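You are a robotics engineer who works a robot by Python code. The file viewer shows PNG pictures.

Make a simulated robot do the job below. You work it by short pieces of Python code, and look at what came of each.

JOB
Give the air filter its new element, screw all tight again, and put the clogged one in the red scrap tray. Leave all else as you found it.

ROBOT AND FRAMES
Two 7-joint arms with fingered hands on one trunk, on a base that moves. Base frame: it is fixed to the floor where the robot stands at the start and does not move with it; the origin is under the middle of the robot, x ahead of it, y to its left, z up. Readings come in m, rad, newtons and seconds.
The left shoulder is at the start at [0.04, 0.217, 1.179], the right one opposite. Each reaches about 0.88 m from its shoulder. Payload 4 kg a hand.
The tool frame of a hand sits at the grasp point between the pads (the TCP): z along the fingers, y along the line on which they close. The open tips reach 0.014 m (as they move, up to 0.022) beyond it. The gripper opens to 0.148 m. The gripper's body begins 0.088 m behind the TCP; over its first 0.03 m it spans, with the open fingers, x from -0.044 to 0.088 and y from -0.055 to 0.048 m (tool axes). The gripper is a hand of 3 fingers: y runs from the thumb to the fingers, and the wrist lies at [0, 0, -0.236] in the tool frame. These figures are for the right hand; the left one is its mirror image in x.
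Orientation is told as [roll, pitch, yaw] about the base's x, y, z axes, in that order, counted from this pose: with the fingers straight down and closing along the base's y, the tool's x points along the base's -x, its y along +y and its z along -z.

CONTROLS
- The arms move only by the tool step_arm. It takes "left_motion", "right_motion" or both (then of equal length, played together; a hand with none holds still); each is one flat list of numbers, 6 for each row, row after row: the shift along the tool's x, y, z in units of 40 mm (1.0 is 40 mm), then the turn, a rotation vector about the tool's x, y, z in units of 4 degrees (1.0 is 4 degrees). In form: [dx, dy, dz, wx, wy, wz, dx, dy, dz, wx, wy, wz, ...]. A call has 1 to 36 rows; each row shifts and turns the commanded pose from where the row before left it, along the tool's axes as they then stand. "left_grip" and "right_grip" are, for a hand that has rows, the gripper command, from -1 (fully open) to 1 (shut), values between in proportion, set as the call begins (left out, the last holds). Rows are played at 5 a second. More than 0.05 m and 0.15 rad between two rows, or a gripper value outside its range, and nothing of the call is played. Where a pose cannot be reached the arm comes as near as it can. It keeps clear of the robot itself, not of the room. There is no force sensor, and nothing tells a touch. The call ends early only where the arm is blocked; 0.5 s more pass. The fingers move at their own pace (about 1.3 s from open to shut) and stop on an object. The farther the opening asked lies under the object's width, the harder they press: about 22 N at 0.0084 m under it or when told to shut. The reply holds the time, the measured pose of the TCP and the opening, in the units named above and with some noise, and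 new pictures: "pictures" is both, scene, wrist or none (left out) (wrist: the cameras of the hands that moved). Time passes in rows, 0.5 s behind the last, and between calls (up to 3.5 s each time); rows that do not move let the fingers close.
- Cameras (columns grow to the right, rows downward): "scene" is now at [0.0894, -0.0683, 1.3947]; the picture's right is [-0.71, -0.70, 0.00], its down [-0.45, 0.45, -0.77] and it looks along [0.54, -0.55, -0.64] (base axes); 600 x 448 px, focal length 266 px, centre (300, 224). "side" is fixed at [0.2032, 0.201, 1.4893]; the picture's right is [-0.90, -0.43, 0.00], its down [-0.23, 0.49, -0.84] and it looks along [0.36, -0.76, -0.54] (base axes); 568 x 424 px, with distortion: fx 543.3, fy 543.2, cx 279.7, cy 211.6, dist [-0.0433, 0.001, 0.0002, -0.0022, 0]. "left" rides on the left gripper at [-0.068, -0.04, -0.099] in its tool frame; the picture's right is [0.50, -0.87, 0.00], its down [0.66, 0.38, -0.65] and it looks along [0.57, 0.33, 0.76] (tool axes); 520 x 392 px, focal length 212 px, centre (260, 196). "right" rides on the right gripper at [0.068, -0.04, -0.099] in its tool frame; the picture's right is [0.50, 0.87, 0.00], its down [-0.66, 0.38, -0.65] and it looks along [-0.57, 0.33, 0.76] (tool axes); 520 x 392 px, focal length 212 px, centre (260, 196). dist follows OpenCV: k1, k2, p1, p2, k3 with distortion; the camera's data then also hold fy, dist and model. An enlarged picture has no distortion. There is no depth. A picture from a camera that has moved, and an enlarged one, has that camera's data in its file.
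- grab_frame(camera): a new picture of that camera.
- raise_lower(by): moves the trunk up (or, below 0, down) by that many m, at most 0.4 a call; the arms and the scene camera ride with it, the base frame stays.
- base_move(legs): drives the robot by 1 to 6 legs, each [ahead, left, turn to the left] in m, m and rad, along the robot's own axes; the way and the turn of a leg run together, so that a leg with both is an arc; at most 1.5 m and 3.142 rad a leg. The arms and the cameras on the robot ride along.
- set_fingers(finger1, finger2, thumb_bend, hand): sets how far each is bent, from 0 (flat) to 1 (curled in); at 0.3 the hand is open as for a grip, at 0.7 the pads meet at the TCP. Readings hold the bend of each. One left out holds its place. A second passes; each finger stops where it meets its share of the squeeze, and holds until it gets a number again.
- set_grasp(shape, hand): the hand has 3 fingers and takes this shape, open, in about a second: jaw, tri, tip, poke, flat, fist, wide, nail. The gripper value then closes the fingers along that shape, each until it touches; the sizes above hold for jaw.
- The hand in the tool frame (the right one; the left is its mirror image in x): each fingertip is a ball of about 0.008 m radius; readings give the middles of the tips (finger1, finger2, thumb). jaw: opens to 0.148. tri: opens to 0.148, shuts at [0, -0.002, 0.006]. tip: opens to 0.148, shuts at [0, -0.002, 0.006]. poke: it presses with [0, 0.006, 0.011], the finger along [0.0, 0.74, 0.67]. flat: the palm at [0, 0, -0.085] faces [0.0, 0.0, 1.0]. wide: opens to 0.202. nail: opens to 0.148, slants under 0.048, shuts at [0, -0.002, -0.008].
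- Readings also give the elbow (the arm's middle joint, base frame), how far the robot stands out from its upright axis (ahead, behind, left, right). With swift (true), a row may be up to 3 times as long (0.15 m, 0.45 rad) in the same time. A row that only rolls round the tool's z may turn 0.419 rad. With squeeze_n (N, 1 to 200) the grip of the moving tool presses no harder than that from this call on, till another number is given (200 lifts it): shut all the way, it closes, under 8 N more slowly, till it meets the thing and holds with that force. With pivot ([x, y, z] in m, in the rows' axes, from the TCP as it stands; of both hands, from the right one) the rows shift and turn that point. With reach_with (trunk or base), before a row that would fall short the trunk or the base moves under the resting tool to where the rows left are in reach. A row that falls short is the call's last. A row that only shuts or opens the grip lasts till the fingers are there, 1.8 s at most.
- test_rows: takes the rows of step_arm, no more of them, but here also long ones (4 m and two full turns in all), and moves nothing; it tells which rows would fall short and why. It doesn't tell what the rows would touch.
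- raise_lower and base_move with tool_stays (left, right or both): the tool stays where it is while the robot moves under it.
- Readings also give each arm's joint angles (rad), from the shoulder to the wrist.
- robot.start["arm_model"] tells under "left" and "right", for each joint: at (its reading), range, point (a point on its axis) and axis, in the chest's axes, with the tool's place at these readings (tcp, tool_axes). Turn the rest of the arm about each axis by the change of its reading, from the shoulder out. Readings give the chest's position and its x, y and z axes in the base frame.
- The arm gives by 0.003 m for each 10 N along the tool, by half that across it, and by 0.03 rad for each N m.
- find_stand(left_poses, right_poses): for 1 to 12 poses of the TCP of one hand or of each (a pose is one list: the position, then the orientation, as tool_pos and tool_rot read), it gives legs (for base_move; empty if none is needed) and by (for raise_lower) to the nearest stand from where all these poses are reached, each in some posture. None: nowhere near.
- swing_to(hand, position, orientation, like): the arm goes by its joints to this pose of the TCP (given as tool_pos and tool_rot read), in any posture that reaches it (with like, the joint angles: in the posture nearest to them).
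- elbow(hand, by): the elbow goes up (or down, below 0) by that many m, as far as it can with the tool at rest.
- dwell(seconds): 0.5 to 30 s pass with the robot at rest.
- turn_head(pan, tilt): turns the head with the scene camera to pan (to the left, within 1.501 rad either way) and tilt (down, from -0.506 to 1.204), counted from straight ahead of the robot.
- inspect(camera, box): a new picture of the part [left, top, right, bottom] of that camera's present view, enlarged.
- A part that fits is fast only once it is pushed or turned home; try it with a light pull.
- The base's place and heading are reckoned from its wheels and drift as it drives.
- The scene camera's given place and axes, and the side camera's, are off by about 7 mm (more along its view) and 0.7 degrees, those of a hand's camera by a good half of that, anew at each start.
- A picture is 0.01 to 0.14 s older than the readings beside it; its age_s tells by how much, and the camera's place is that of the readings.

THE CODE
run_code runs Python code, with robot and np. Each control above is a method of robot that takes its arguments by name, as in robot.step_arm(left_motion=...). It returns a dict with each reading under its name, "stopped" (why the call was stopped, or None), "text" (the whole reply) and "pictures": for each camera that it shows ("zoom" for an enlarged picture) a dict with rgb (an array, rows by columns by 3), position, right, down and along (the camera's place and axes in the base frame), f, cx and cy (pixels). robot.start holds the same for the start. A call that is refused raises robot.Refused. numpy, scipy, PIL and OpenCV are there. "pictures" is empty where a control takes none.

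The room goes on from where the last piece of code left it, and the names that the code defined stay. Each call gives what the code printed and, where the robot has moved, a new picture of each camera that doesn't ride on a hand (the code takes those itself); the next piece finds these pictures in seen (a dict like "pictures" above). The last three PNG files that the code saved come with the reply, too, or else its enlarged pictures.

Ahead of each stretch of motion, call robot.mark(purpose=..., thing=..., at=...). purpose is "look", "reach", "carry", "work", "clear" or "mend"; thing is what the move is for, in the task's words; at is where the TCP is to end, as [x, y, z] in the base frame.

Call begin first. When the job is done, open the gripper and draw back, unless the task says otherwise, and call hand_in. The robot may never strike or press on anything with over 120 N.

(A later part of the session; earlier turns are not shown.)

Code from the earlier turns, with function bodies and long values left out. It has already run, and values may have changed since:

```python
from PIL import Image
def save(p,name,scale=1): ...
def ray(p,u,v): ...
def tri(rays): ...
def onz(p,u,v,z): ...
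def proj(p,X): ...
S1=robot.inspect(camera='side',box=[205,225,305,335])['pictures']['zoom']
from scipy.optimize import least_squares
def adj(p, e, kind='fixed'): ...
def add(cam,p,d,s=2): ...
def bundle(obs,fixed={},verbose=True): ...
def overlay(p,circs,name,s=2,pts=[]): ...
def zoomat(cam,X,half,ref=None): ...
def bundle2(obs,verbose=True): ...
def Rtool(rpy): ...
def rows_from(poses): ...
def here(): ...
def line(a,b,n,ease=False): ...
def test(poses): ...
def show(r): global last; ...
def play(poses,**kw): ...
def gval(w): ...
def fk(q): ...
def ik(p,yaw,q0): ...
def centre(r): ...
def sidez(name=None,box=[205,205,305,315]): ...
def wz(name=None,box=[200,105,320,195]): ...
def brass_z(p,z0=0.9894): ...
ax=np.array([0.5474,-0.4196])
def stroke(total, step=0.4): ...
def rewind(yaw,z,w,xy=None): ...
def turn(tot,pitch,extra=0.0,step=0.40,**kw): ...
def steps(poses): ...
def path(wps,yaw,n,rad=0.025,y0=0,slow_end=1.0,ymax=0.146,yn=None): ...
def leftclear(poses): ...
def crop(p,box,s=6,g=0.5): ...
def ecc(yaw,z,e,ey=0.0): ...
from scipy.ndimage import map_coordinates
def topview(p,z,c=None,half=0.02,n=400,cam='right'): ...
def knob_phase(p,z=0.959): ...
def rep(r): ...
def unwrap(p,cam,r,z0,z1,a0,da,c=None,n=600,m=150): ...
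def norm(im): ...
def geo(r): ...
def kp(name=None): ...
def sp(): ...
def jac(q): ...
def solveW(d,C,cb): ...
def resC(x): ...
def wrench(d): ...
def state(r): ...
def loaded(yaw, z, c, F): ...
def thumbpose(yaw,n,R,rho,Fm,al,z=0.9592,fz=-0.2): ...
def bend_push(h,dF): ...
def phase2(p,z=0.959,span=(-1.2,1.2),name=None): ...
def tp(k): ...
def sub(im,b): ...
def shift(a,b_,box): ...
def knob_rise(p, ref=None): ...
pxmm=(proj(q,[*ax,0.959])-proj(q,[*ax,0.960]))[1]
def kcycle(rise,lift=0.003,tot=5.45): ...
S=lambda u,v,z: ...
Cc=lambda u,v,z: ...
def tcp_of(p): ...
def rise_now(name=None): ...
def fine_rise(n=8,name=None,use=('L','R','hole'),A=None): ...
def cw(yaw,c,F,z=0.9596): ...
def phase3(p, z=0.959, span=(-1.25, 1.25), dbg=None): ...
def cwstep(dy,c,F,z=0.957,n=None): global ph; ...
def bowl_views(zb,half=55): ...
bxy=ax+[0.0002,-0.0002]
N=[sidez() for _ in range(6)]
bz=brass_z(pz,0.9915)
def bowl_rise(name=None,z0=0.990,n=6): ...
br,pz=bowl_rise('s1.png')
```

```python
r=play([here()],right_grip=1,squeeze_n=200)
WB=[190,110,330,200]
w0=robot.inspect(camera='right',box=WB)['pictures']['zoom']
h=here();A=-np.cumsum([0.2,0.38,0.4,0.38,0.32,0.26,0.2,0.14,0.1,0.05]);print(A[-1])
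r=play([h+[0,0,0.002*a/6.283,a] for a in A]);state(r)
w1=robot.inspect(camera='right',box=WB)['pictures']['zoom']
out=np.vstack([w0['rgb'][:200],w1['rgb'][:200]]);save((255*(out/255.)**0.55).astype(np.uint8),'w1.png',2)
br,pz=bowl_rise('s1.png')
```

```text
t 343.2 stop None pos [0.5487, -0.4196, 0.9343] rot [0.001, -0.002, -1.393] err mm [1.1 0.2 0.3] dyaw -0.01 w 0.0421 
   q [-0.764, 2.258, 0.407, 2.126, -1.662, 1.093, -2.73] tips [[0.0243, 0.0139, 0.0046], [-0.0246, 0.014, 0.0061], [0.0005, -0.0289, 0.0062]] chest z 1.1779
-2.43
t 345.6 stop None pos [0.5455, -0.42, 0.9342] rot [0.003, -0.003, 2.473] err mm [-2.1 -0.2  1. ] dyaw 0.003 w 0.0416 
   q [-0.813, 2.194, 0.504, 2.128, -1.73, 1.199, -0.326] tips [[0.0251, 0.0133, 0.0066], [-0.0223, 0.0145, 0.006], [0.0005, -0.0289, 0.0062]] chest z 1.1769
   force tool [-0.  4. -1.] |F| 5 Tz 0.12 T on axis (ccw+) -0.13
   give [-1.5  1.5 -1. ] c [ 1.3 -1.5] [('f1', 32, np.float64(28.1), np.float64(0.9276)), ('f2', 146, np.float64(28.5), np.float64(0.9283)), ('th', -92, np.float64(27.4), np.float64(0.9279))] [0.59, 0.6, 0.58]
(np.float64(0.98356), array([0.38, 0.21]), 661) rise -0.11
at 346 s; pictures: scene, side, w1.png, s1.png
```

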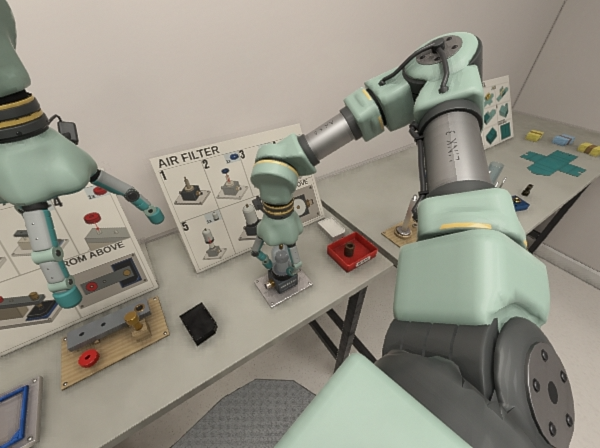

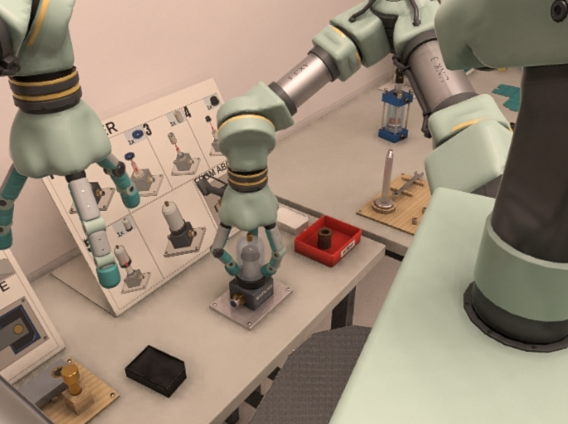

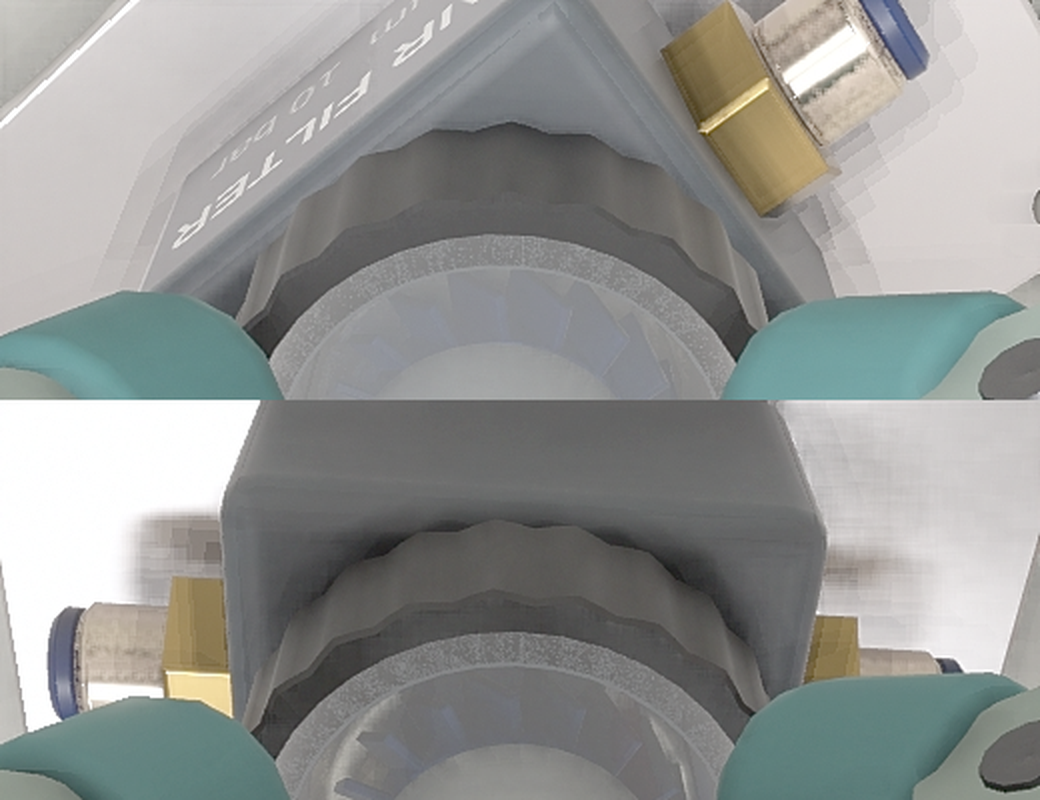

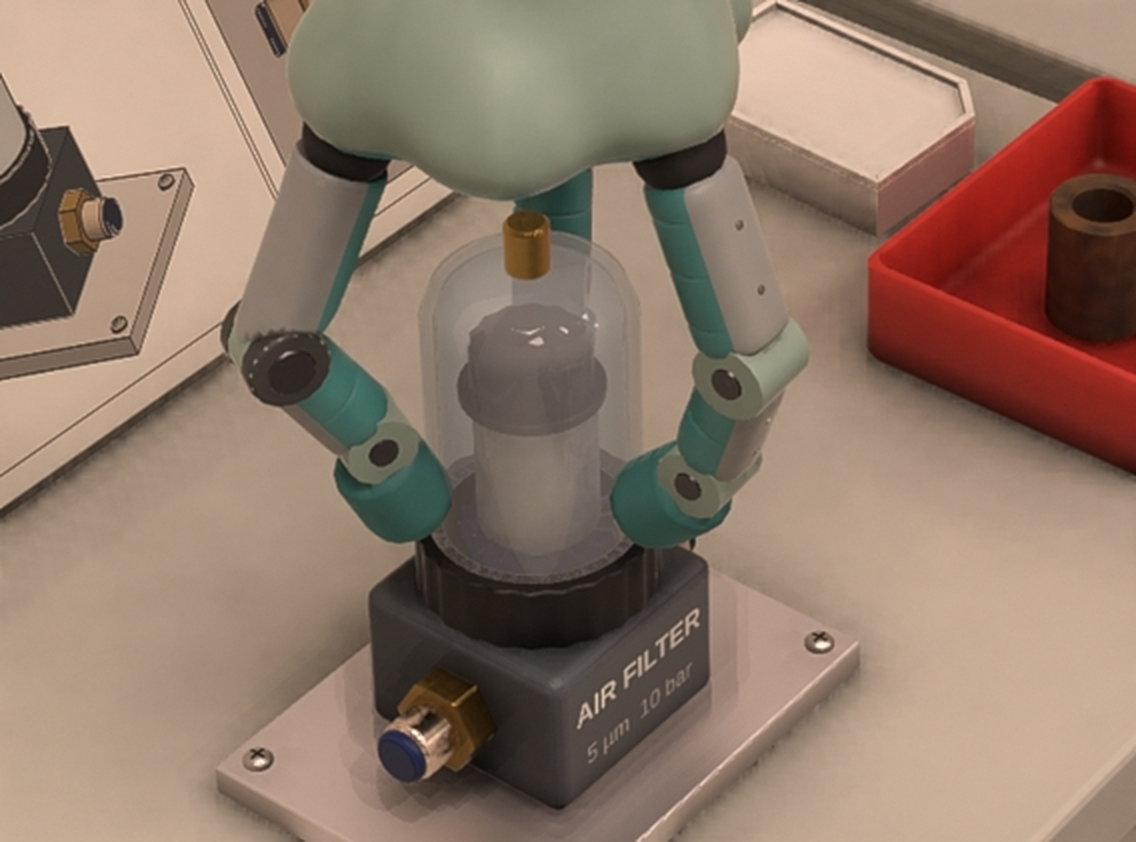

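```python
def bowl_step(tot):
    global w1
    w0=w1;h=here();A=np.array(stroke(tot,0.1))
    r=play([h+[0,0,0.002*a/6.283,a] for a in A]);state(r)
    w1=robot.inspect(camera='right',box=WB)['pictures']['zoom']
    out=np.vstack([w0['rgb'][:200],w1['rgb'][:200]]);save((255*(out/255.)**0.55).astype(np.uint8),'w1.png',2)
    return bowl_rise('s1.png')
br,pz=bowl_step(-0.33)
```

```text
t 347.1 stop None pos [0.545, -0.4185, 0.9343] rot [0.0, -0.001, 2.15] err mm [-2.6  1.3  1.2] dyaw 0.01 w 0.041 
   q [-0.815, 2.187, 0.511, 2.131, -1.737, 1.206, -0.005] tips [[0.0262, 0.0109, 0.0057], [-0.0214, 0.0163, 0.0055], [0.0001, -0.0282, 0.0056]] chest z 1.1769
   force tool [-1.  2. -1.] |F| 3 Tz 0.4 T on axis (ccw+) -0.4
   give [-2.5  1.5 -1.2] c [ 2.2 -1.4] [('f1', 27, np.float64(26.9), np.float64(0.9286)), ('f2', 143, np.float64(29.5), np.float64(0.9288)), ('th', -95, np.float64(26.9), np.float64(0.9287))] [0.59, 0.6, 0.58]
(np.float64(0.98376), array([0.27, 0.15]), 693) rise 0.09
at 347 s; pictures: scene, side, w1.png, s1.png
```

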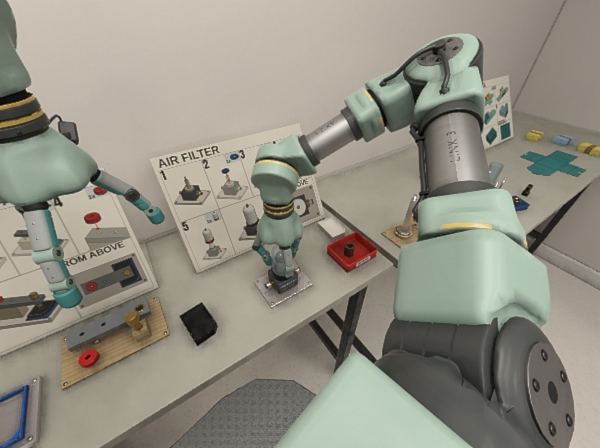

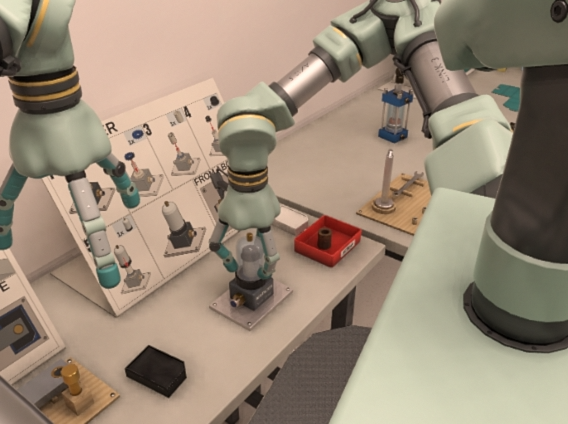

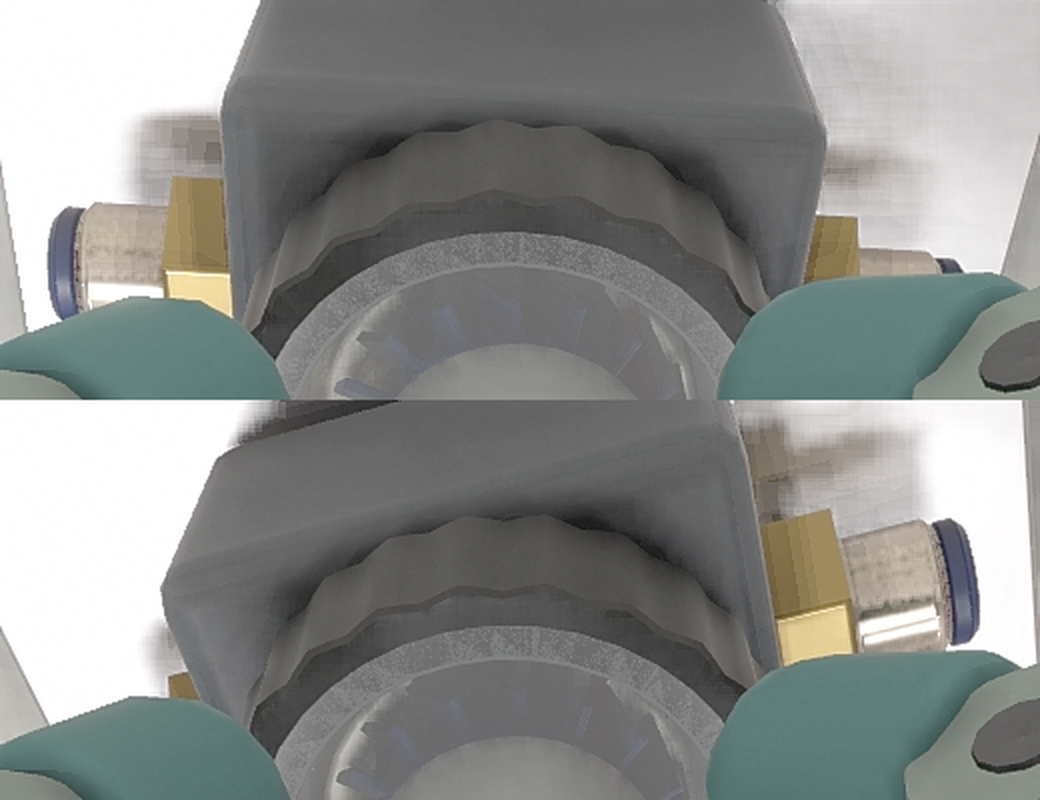

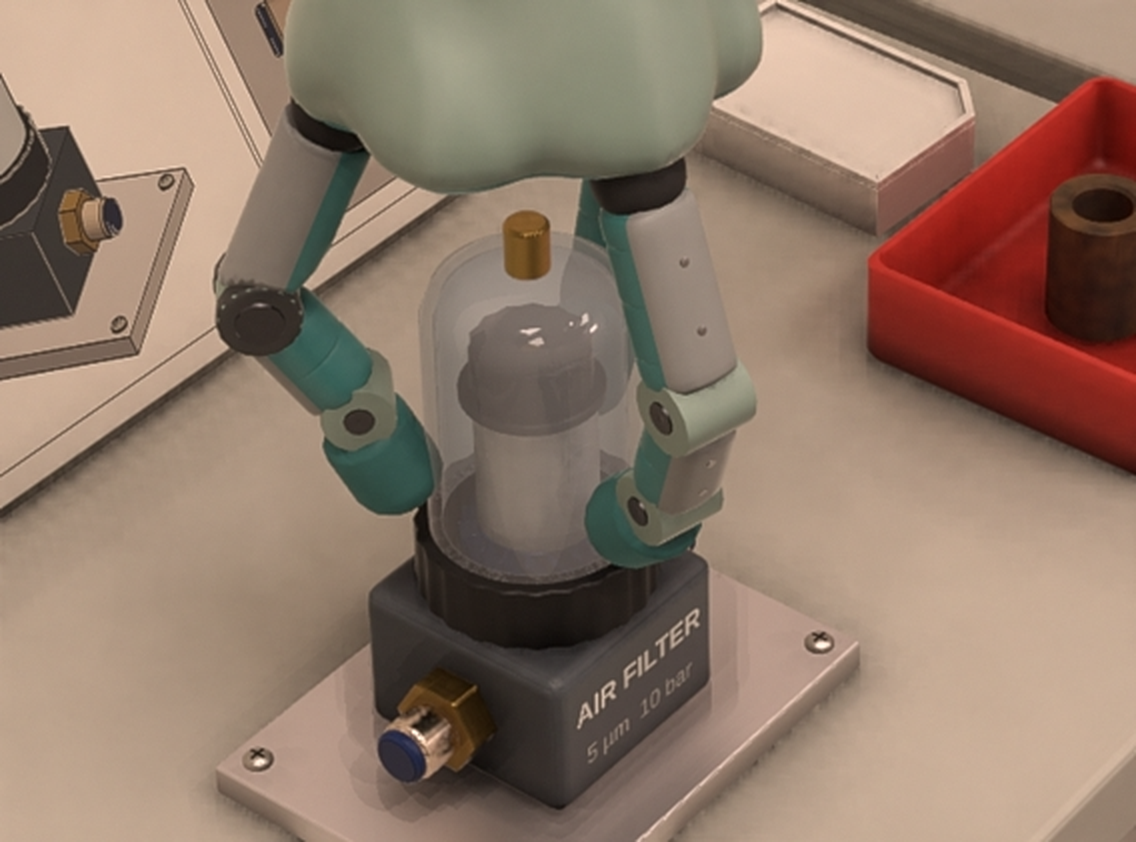

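```python
def warp_to(src,dst):
    H,W=dst['rgb'].shape[:2];yy,xx=np.mgrid[0:H,0:W].astype(float)
    u=(xx+0.5-dst['cx'])/dst['f']*src['f']+src['cx']-0.5;v=(yy+0.5-dst['cy'])/dst['f']*src['f']+src['cy']-0.5
    return np.stack([map_coordinates(src['rgb'][...,k].astype(float),[v,u],order=3,mode='nearest') for k in range(3)],-1)
def bowl_cmp(pz,name='cmp.png'):
    R0=warp_to(S1,pz);A=pz['rgb']
    def sh(box,ch):
        ga=ch(A);gb=ch(R0);yy,xx=np.mgrid[box[1]:box[3],box[0]:box[2]]
        s=least_squares(lambda x:(map_coordinates(ga,[yy+x[1],xx+x[0]],order=3)*x[2]+x[3]-gb[yy,xx]).ravel(),[0,0,1,0],loss='soft_l1',f_scale=3);return s.x[:2]
    lum=lambda I:I.mean(2);blue=lambda I:I[...,2]
    base=(sh((186,370,240,400),lum)+sh((295,320,352,362),lum))/2
    out={k:round(float(-(sh(b,c)[1]-base[1])/pxmm),3) for k,(b,c) in dict(brass_bot=((253,133,275,144),blue),dome_l=((210,122,236,150),lum),collar_in=((245,285,290,296),lum)).items()}
    print('base',np.round(base,2),out)
    b=(200,255,340,332);o=np.vstack([sub(R0,b),sub(A,b)]);o=(255*(np.clip(o,0,255)/255)**0.5).astype(np.uint8)
    Image.fromarray(o).resize((o.shape[1]*7,o.shape[0]*7),Image.BICUBIC).save(name)
bowl_cmp(pz)
```

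```text
base [-0.06 -0.04] {'brass_bot': 0.042, 'dome_l': -0.051, 'collar_in': -0.012}
at 347 s; pictures: cmp.png
```

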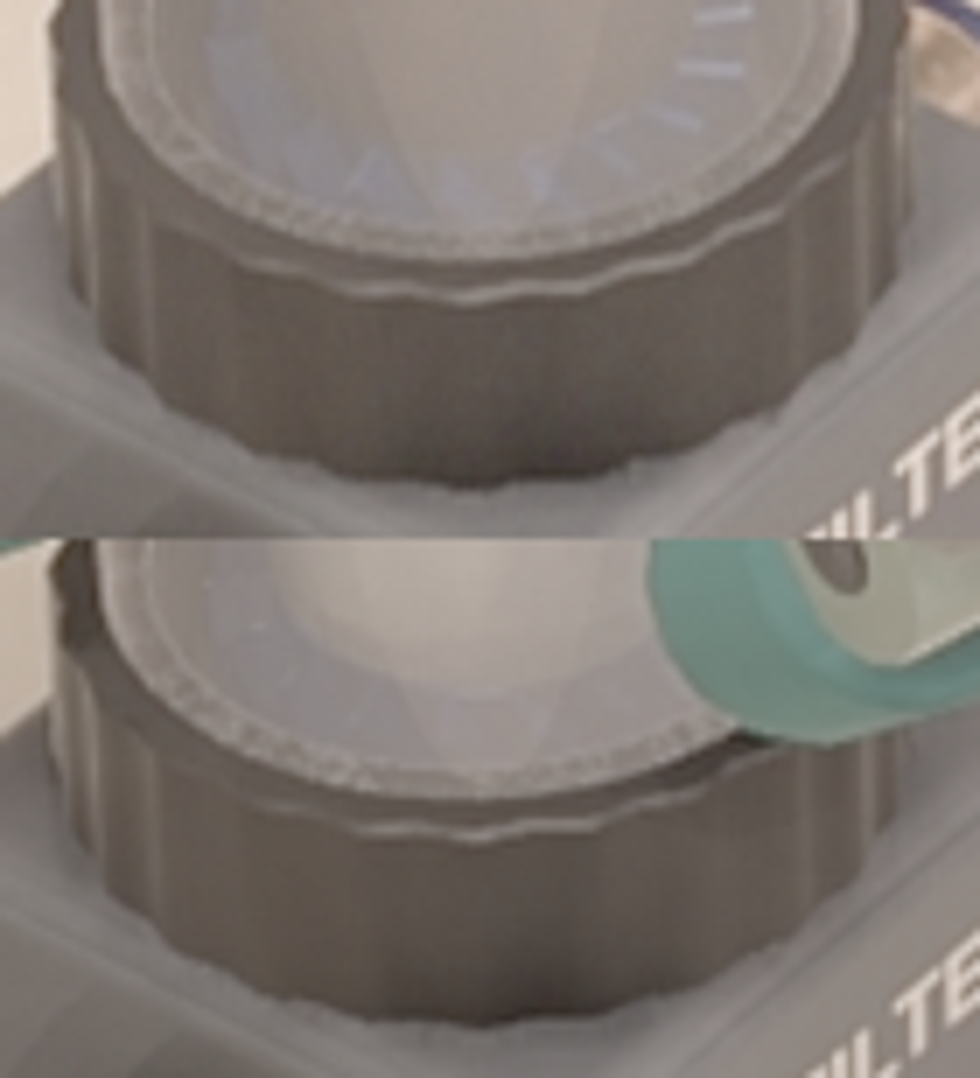

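```python
br,pz=bowl_step(-0.19);bowl_cmp(pz)
```

```text
t 348.3 stop None pos [0.5469, -0.4195, 0.9338] rot [0.0, 0.0, 1.984] err mm [-0.7  0.3  0.7] dyaw 0.034 w 0.0411 
   q [-0.819, 2.187, 0.517, 2.131, -1.742, 1.208, 0.166] tips [[0.0274, 0.0092, 0.0047], [-0.0186, 0.0182, 0.0052], [-0.0001, -0.0286, 0.0046]] chest z 1.1769
   force tool [-2.  1. -1.] |F| 2 Tz 1.1 T on axis (ccw+) -1.1
   give [-0.6  0.5 -0.7] c [ 0.3 -0.4] [('f1', 20, np.float64(28.8), np.float64(0.9291)), ('f2', 135, np.float64(26.5), np.float64(0.9286)), ('th', -91, np.float64(28.2), np.float64(0.9292))] [0.59, 0.6, 0.59]
(np.float64(0.98373), array([0.29, 0.16]), 691) rise 0.06
base [-0.05 -0.04] {'brass_bot': 0.022, 'dome_l': -0.068, 'collar_in': -0.029}
at 348 s; pictures: scene, side, w1.png, s1.png, cmp.png
```

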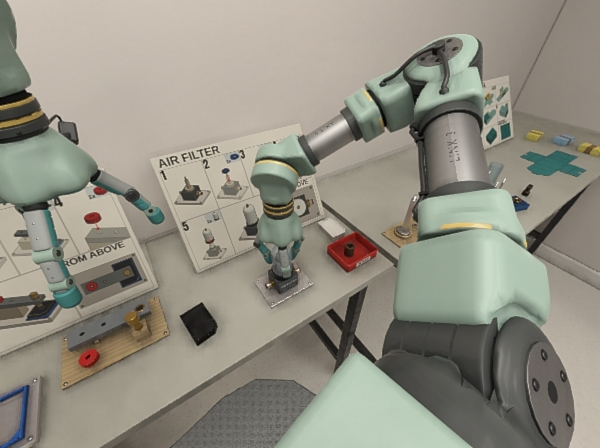

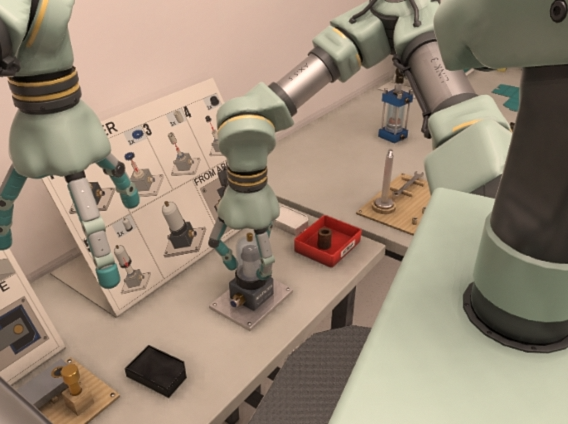

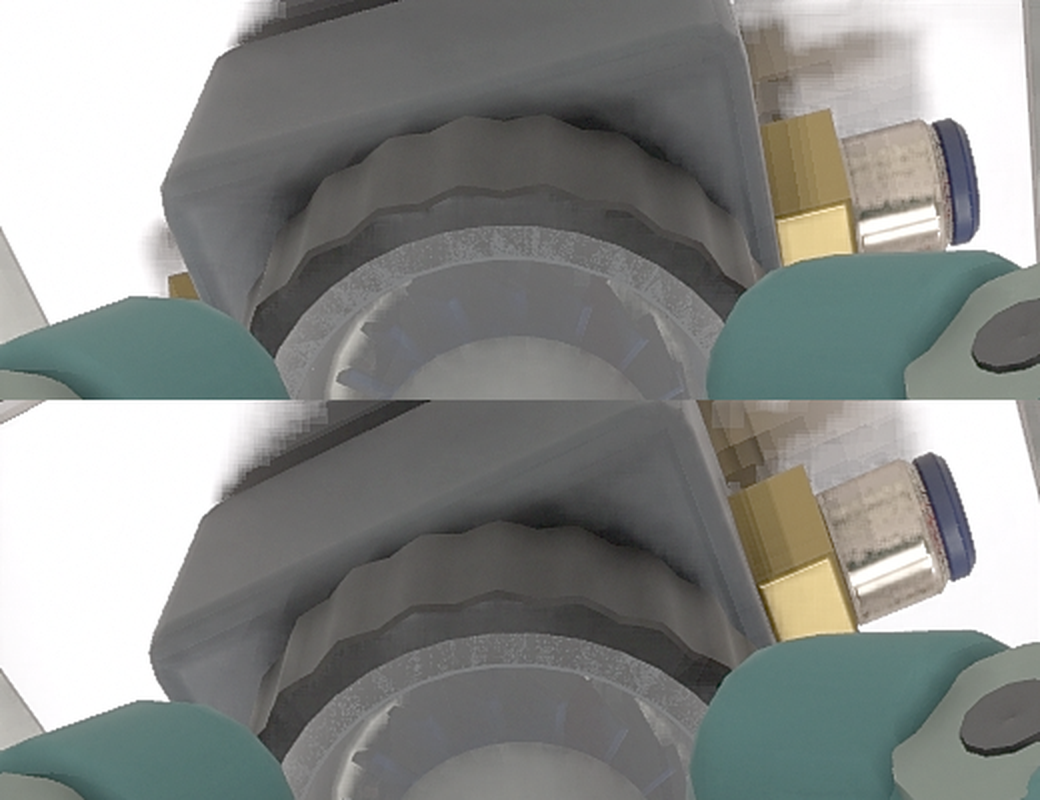

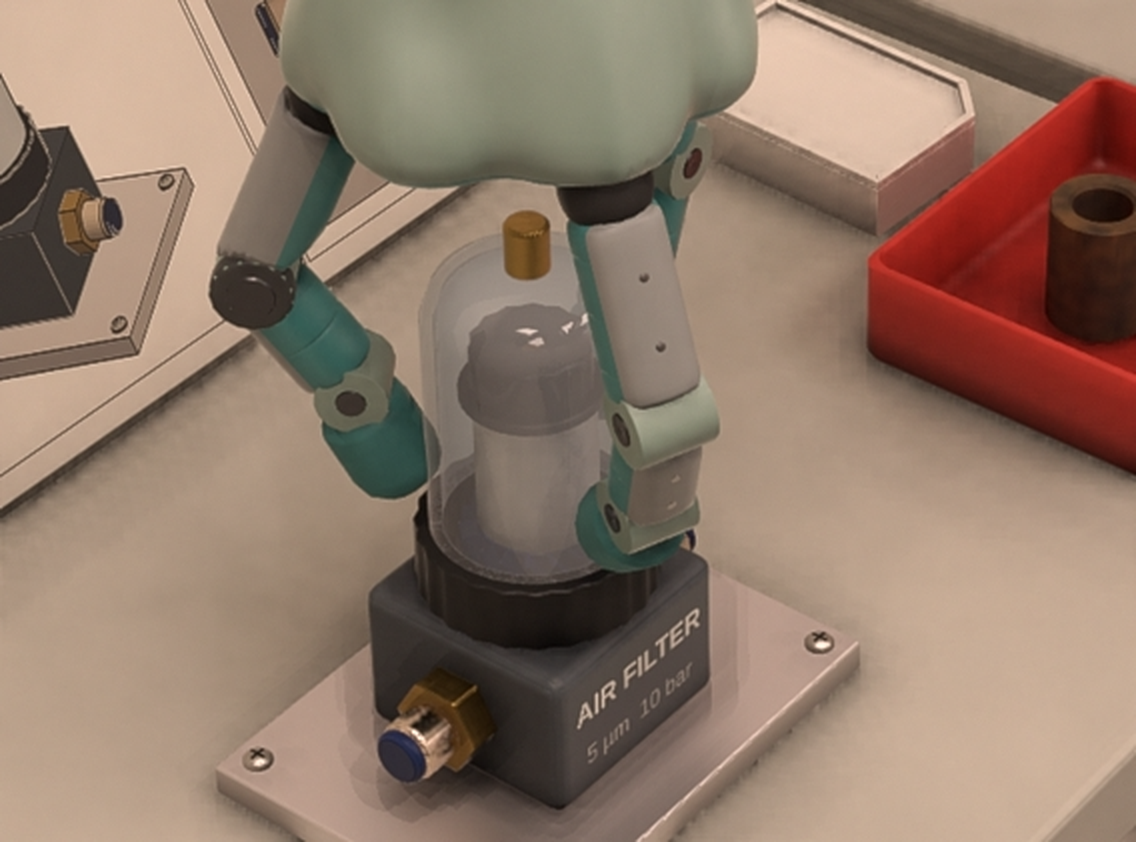

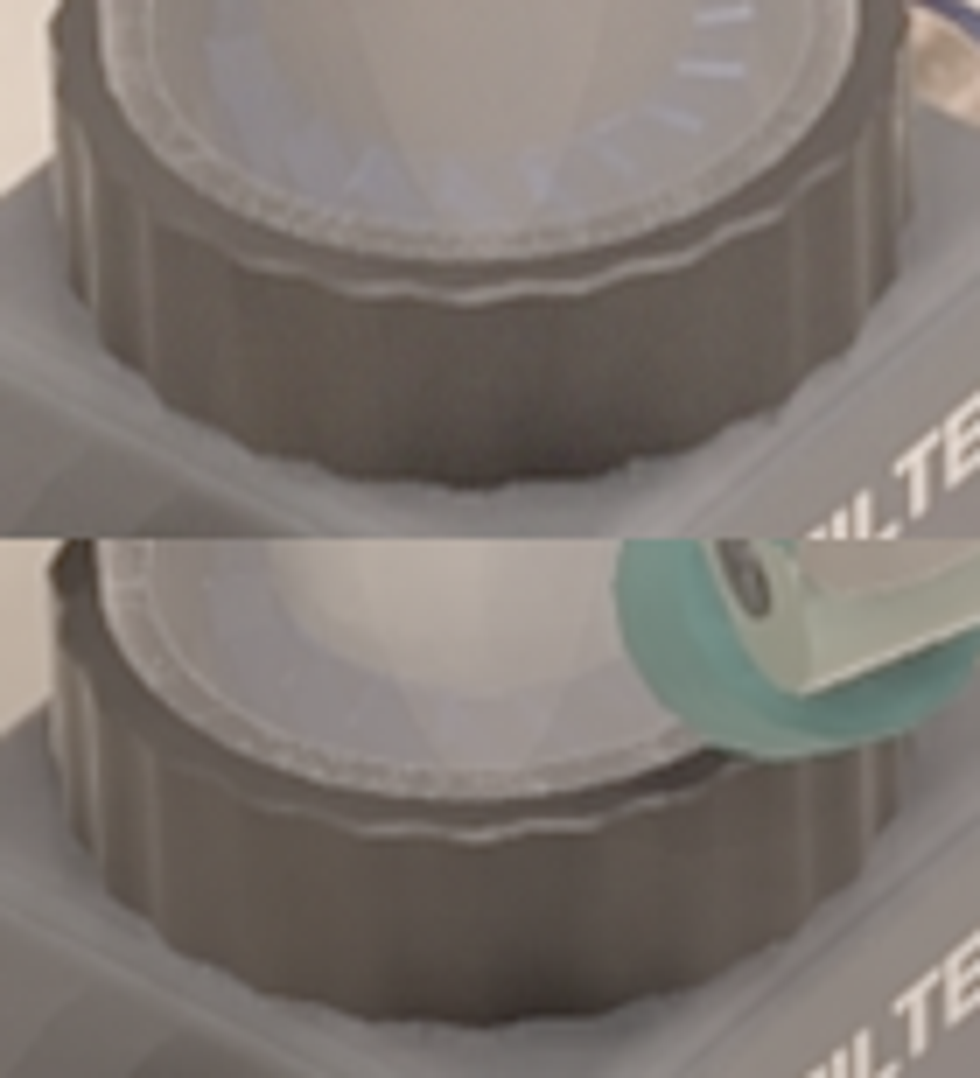

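```python
robot.mark(purpose='clear',thing='bowl',at=[0.505,-0.46,1.09])
h=here()
poses=[h+[0,0,0.001,0.03]]+[p+[0,0,0,0.03] for p in path([[*h[:2],1.035],[0.505,-0.46,1.09]],h[3],10,rad=0.03)]
print(np.round(poses,3),leftclear(poses));test(poses)
r=play(poses,right_grip=-1)
```

```text
[[ 0.548 -0.42   0.934  1.98 ]
 [ 0.548 -0.42   0.941  1.98 ]
 [ 0.548 -0.42   0.955  1.98 ]
 [ 0.548 -0.42   0.975  1.98 ]
 [ 0.548 -0.42   0.998  1.98 ]
 [ 0.546 -0.421  1.022  1.98 ]
 [ 0.539 -0.428  1.045  1.98 ]
 [ 0.527 -0.439  1.061  1.98 ]
 [ 0.517 -0.449  1.075  1.98 ]
 [ 0.509 -0.456  1.085  1.98 ]
 [ 0.505 -0.46   1.09   1.98 ]] 0.251
every row is in reach
right fingertips at the last pose, as now bent (base frame): [[0.507, -0.489, 1.088], [0.479, -0.451, 1.088], [0.53, -0.45, 1.088]]
t 351.0 stop None pos [0.5044, -0.4596, 1.0916] rot [-0.002, -0.001, 1.978] err mm [-0.6  0.4  1.6] dyaw -0.002 w 0.1473 
   q [-0.258, 2.103, 0.408, 2.098, -1.583, 1.681, -0.25] tips [[0.0711, 0.0413, 0.0065], [-0.0714, 0.0413, 0.0049], [0.0003, -0.0818, 0.0064]] chest z 1.179
at 351 s; pictures: scene, side
```

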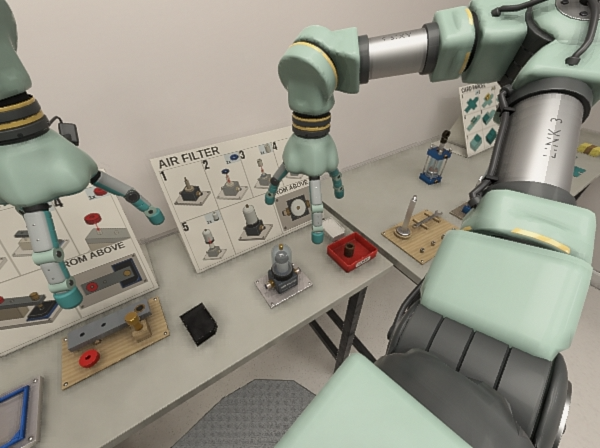

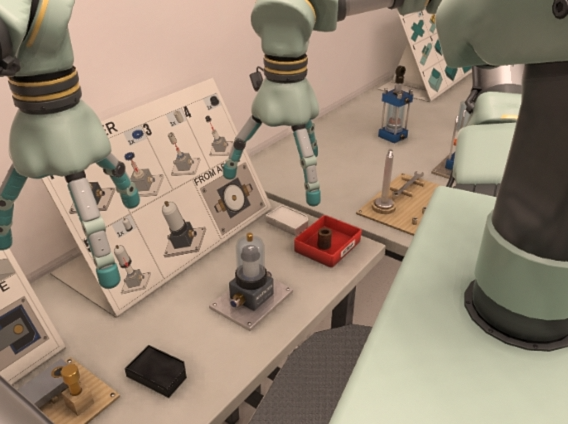

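```python
br,pz=bowl_rise('s1.png');bowl_cmp(pz,'cmp0.png')
save(robot.inspect(camera='side',box=[100,180,400,404])['pictures']['zoom'],'s2.png',2)
now=robot.grab_frame(camera='side')['pictures']['side']['rgb'];st=robot.start['pictures']['side']['rgb']
save(np.hstack([st,now]),'ba.png',1.5)
save(pz['rgb'].astype(np.uint8),'s1.png',2)
```

```text
(np.float64(0.98371), array([0.28, 0.16]), 697) rise 0.04
base [-0.05 -0.04] {'brass_bot': 0.015, 'dome_l': -0.067, 'collar_in': -0.02}
at 351 s; pictures: s2.png, ba.png, s1.png
```

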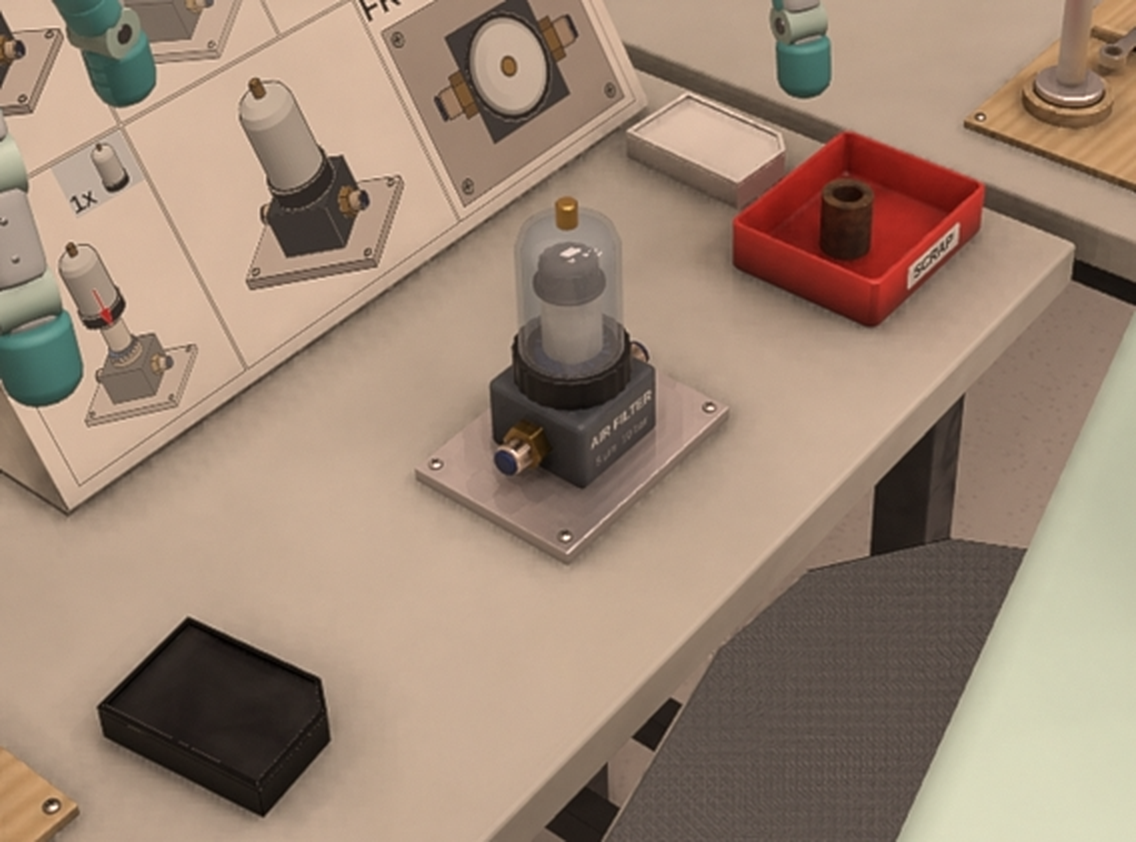

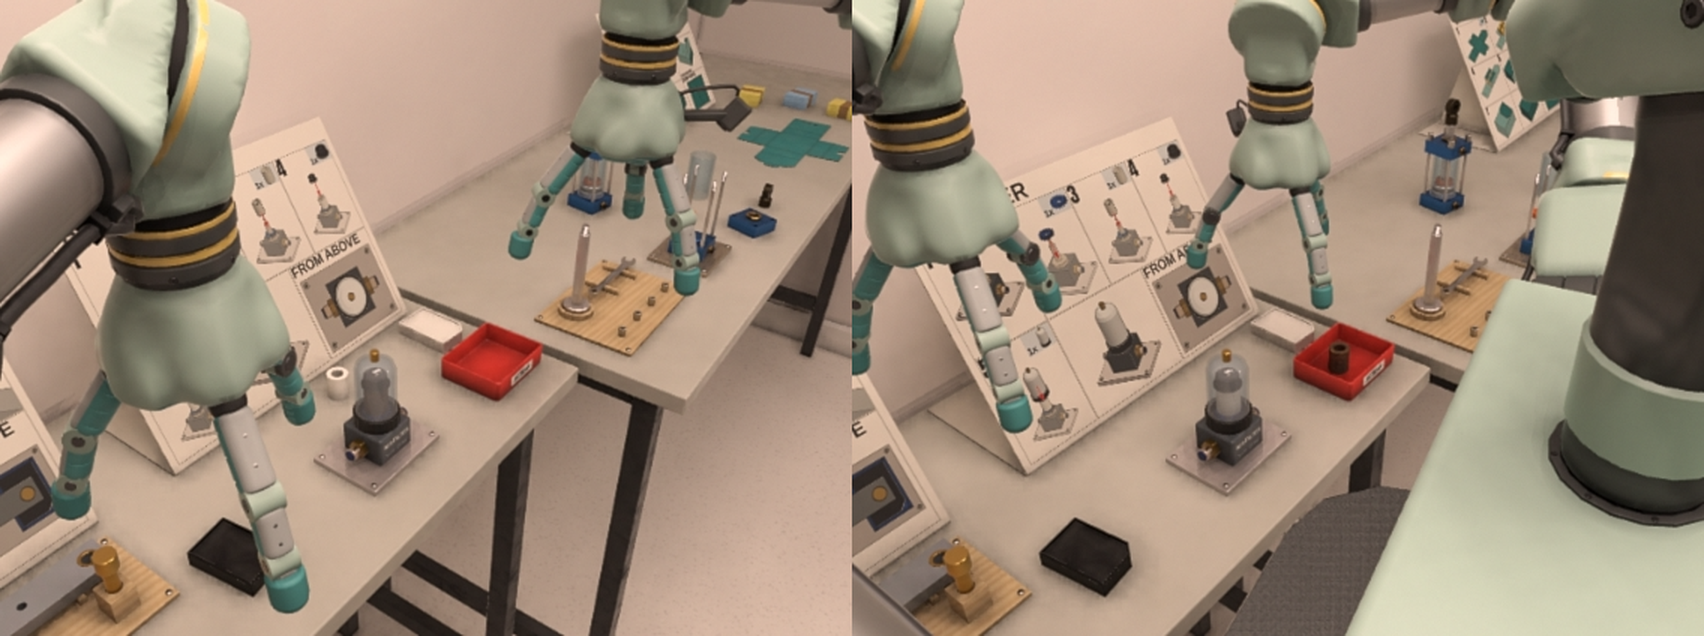

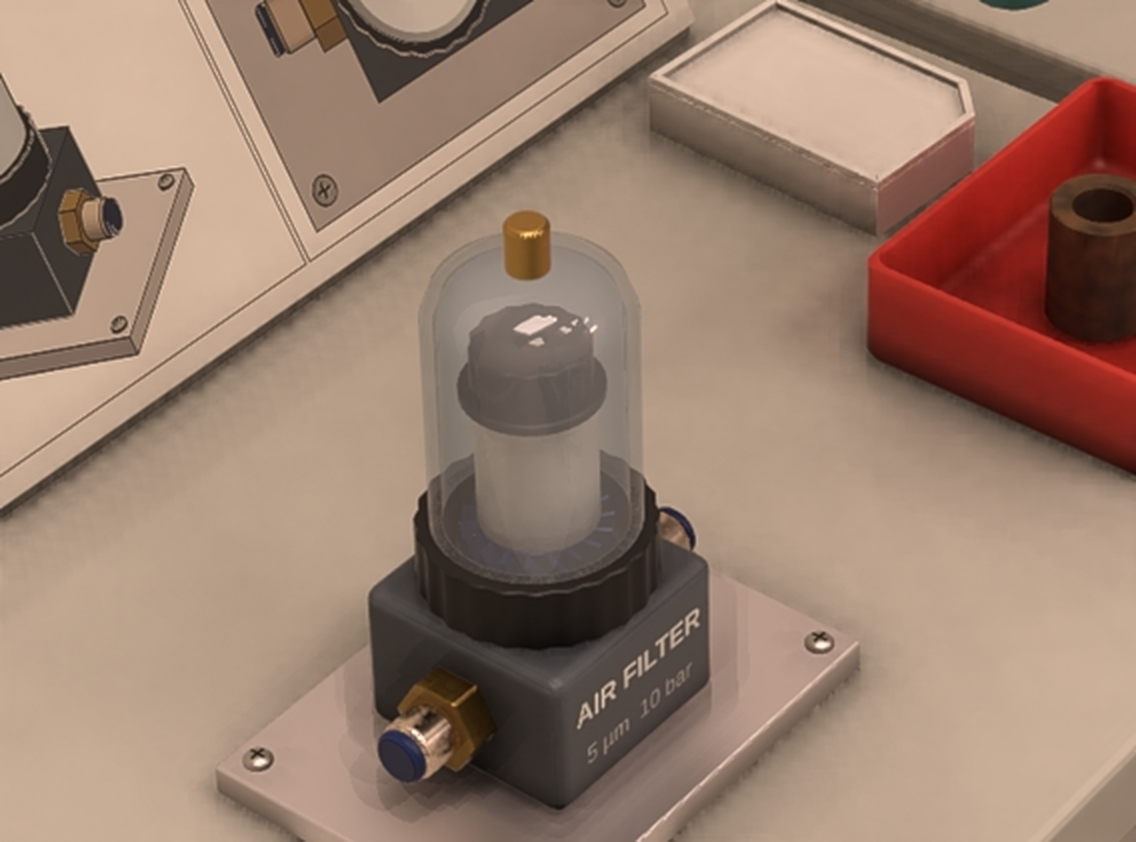

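```python
R0=warp_to(S1,pz);A=pz['rgb']
for k,box in dict(top=(240,148,256,166),left=(225,178,235,206),right=(298,178,307,204)).items():
    ga=A.mean(2);gb=R0.mean(2);yy,xx=np.mgrid[box[1]:box[3],box[0]:box[2]]
    s=least_squares(lambda x:(map_coordinates(ga,[yy+x[0],xx-0.05],order=3)*x[1]+x[2]-gb[yy,xx]).ravel(),[0,1,0],loss='soft_l1',f_scale=2)
    print(k,round(-(s.x[0]+0.04)/pxmm,3),'mm')
```

```text
top -0.027 mm
left -0.015 mm
right -0.006 mm
at 351 s; pictures: none, as the robot has not moved
```

Request:
hand_in()

```text
Handed in.
```

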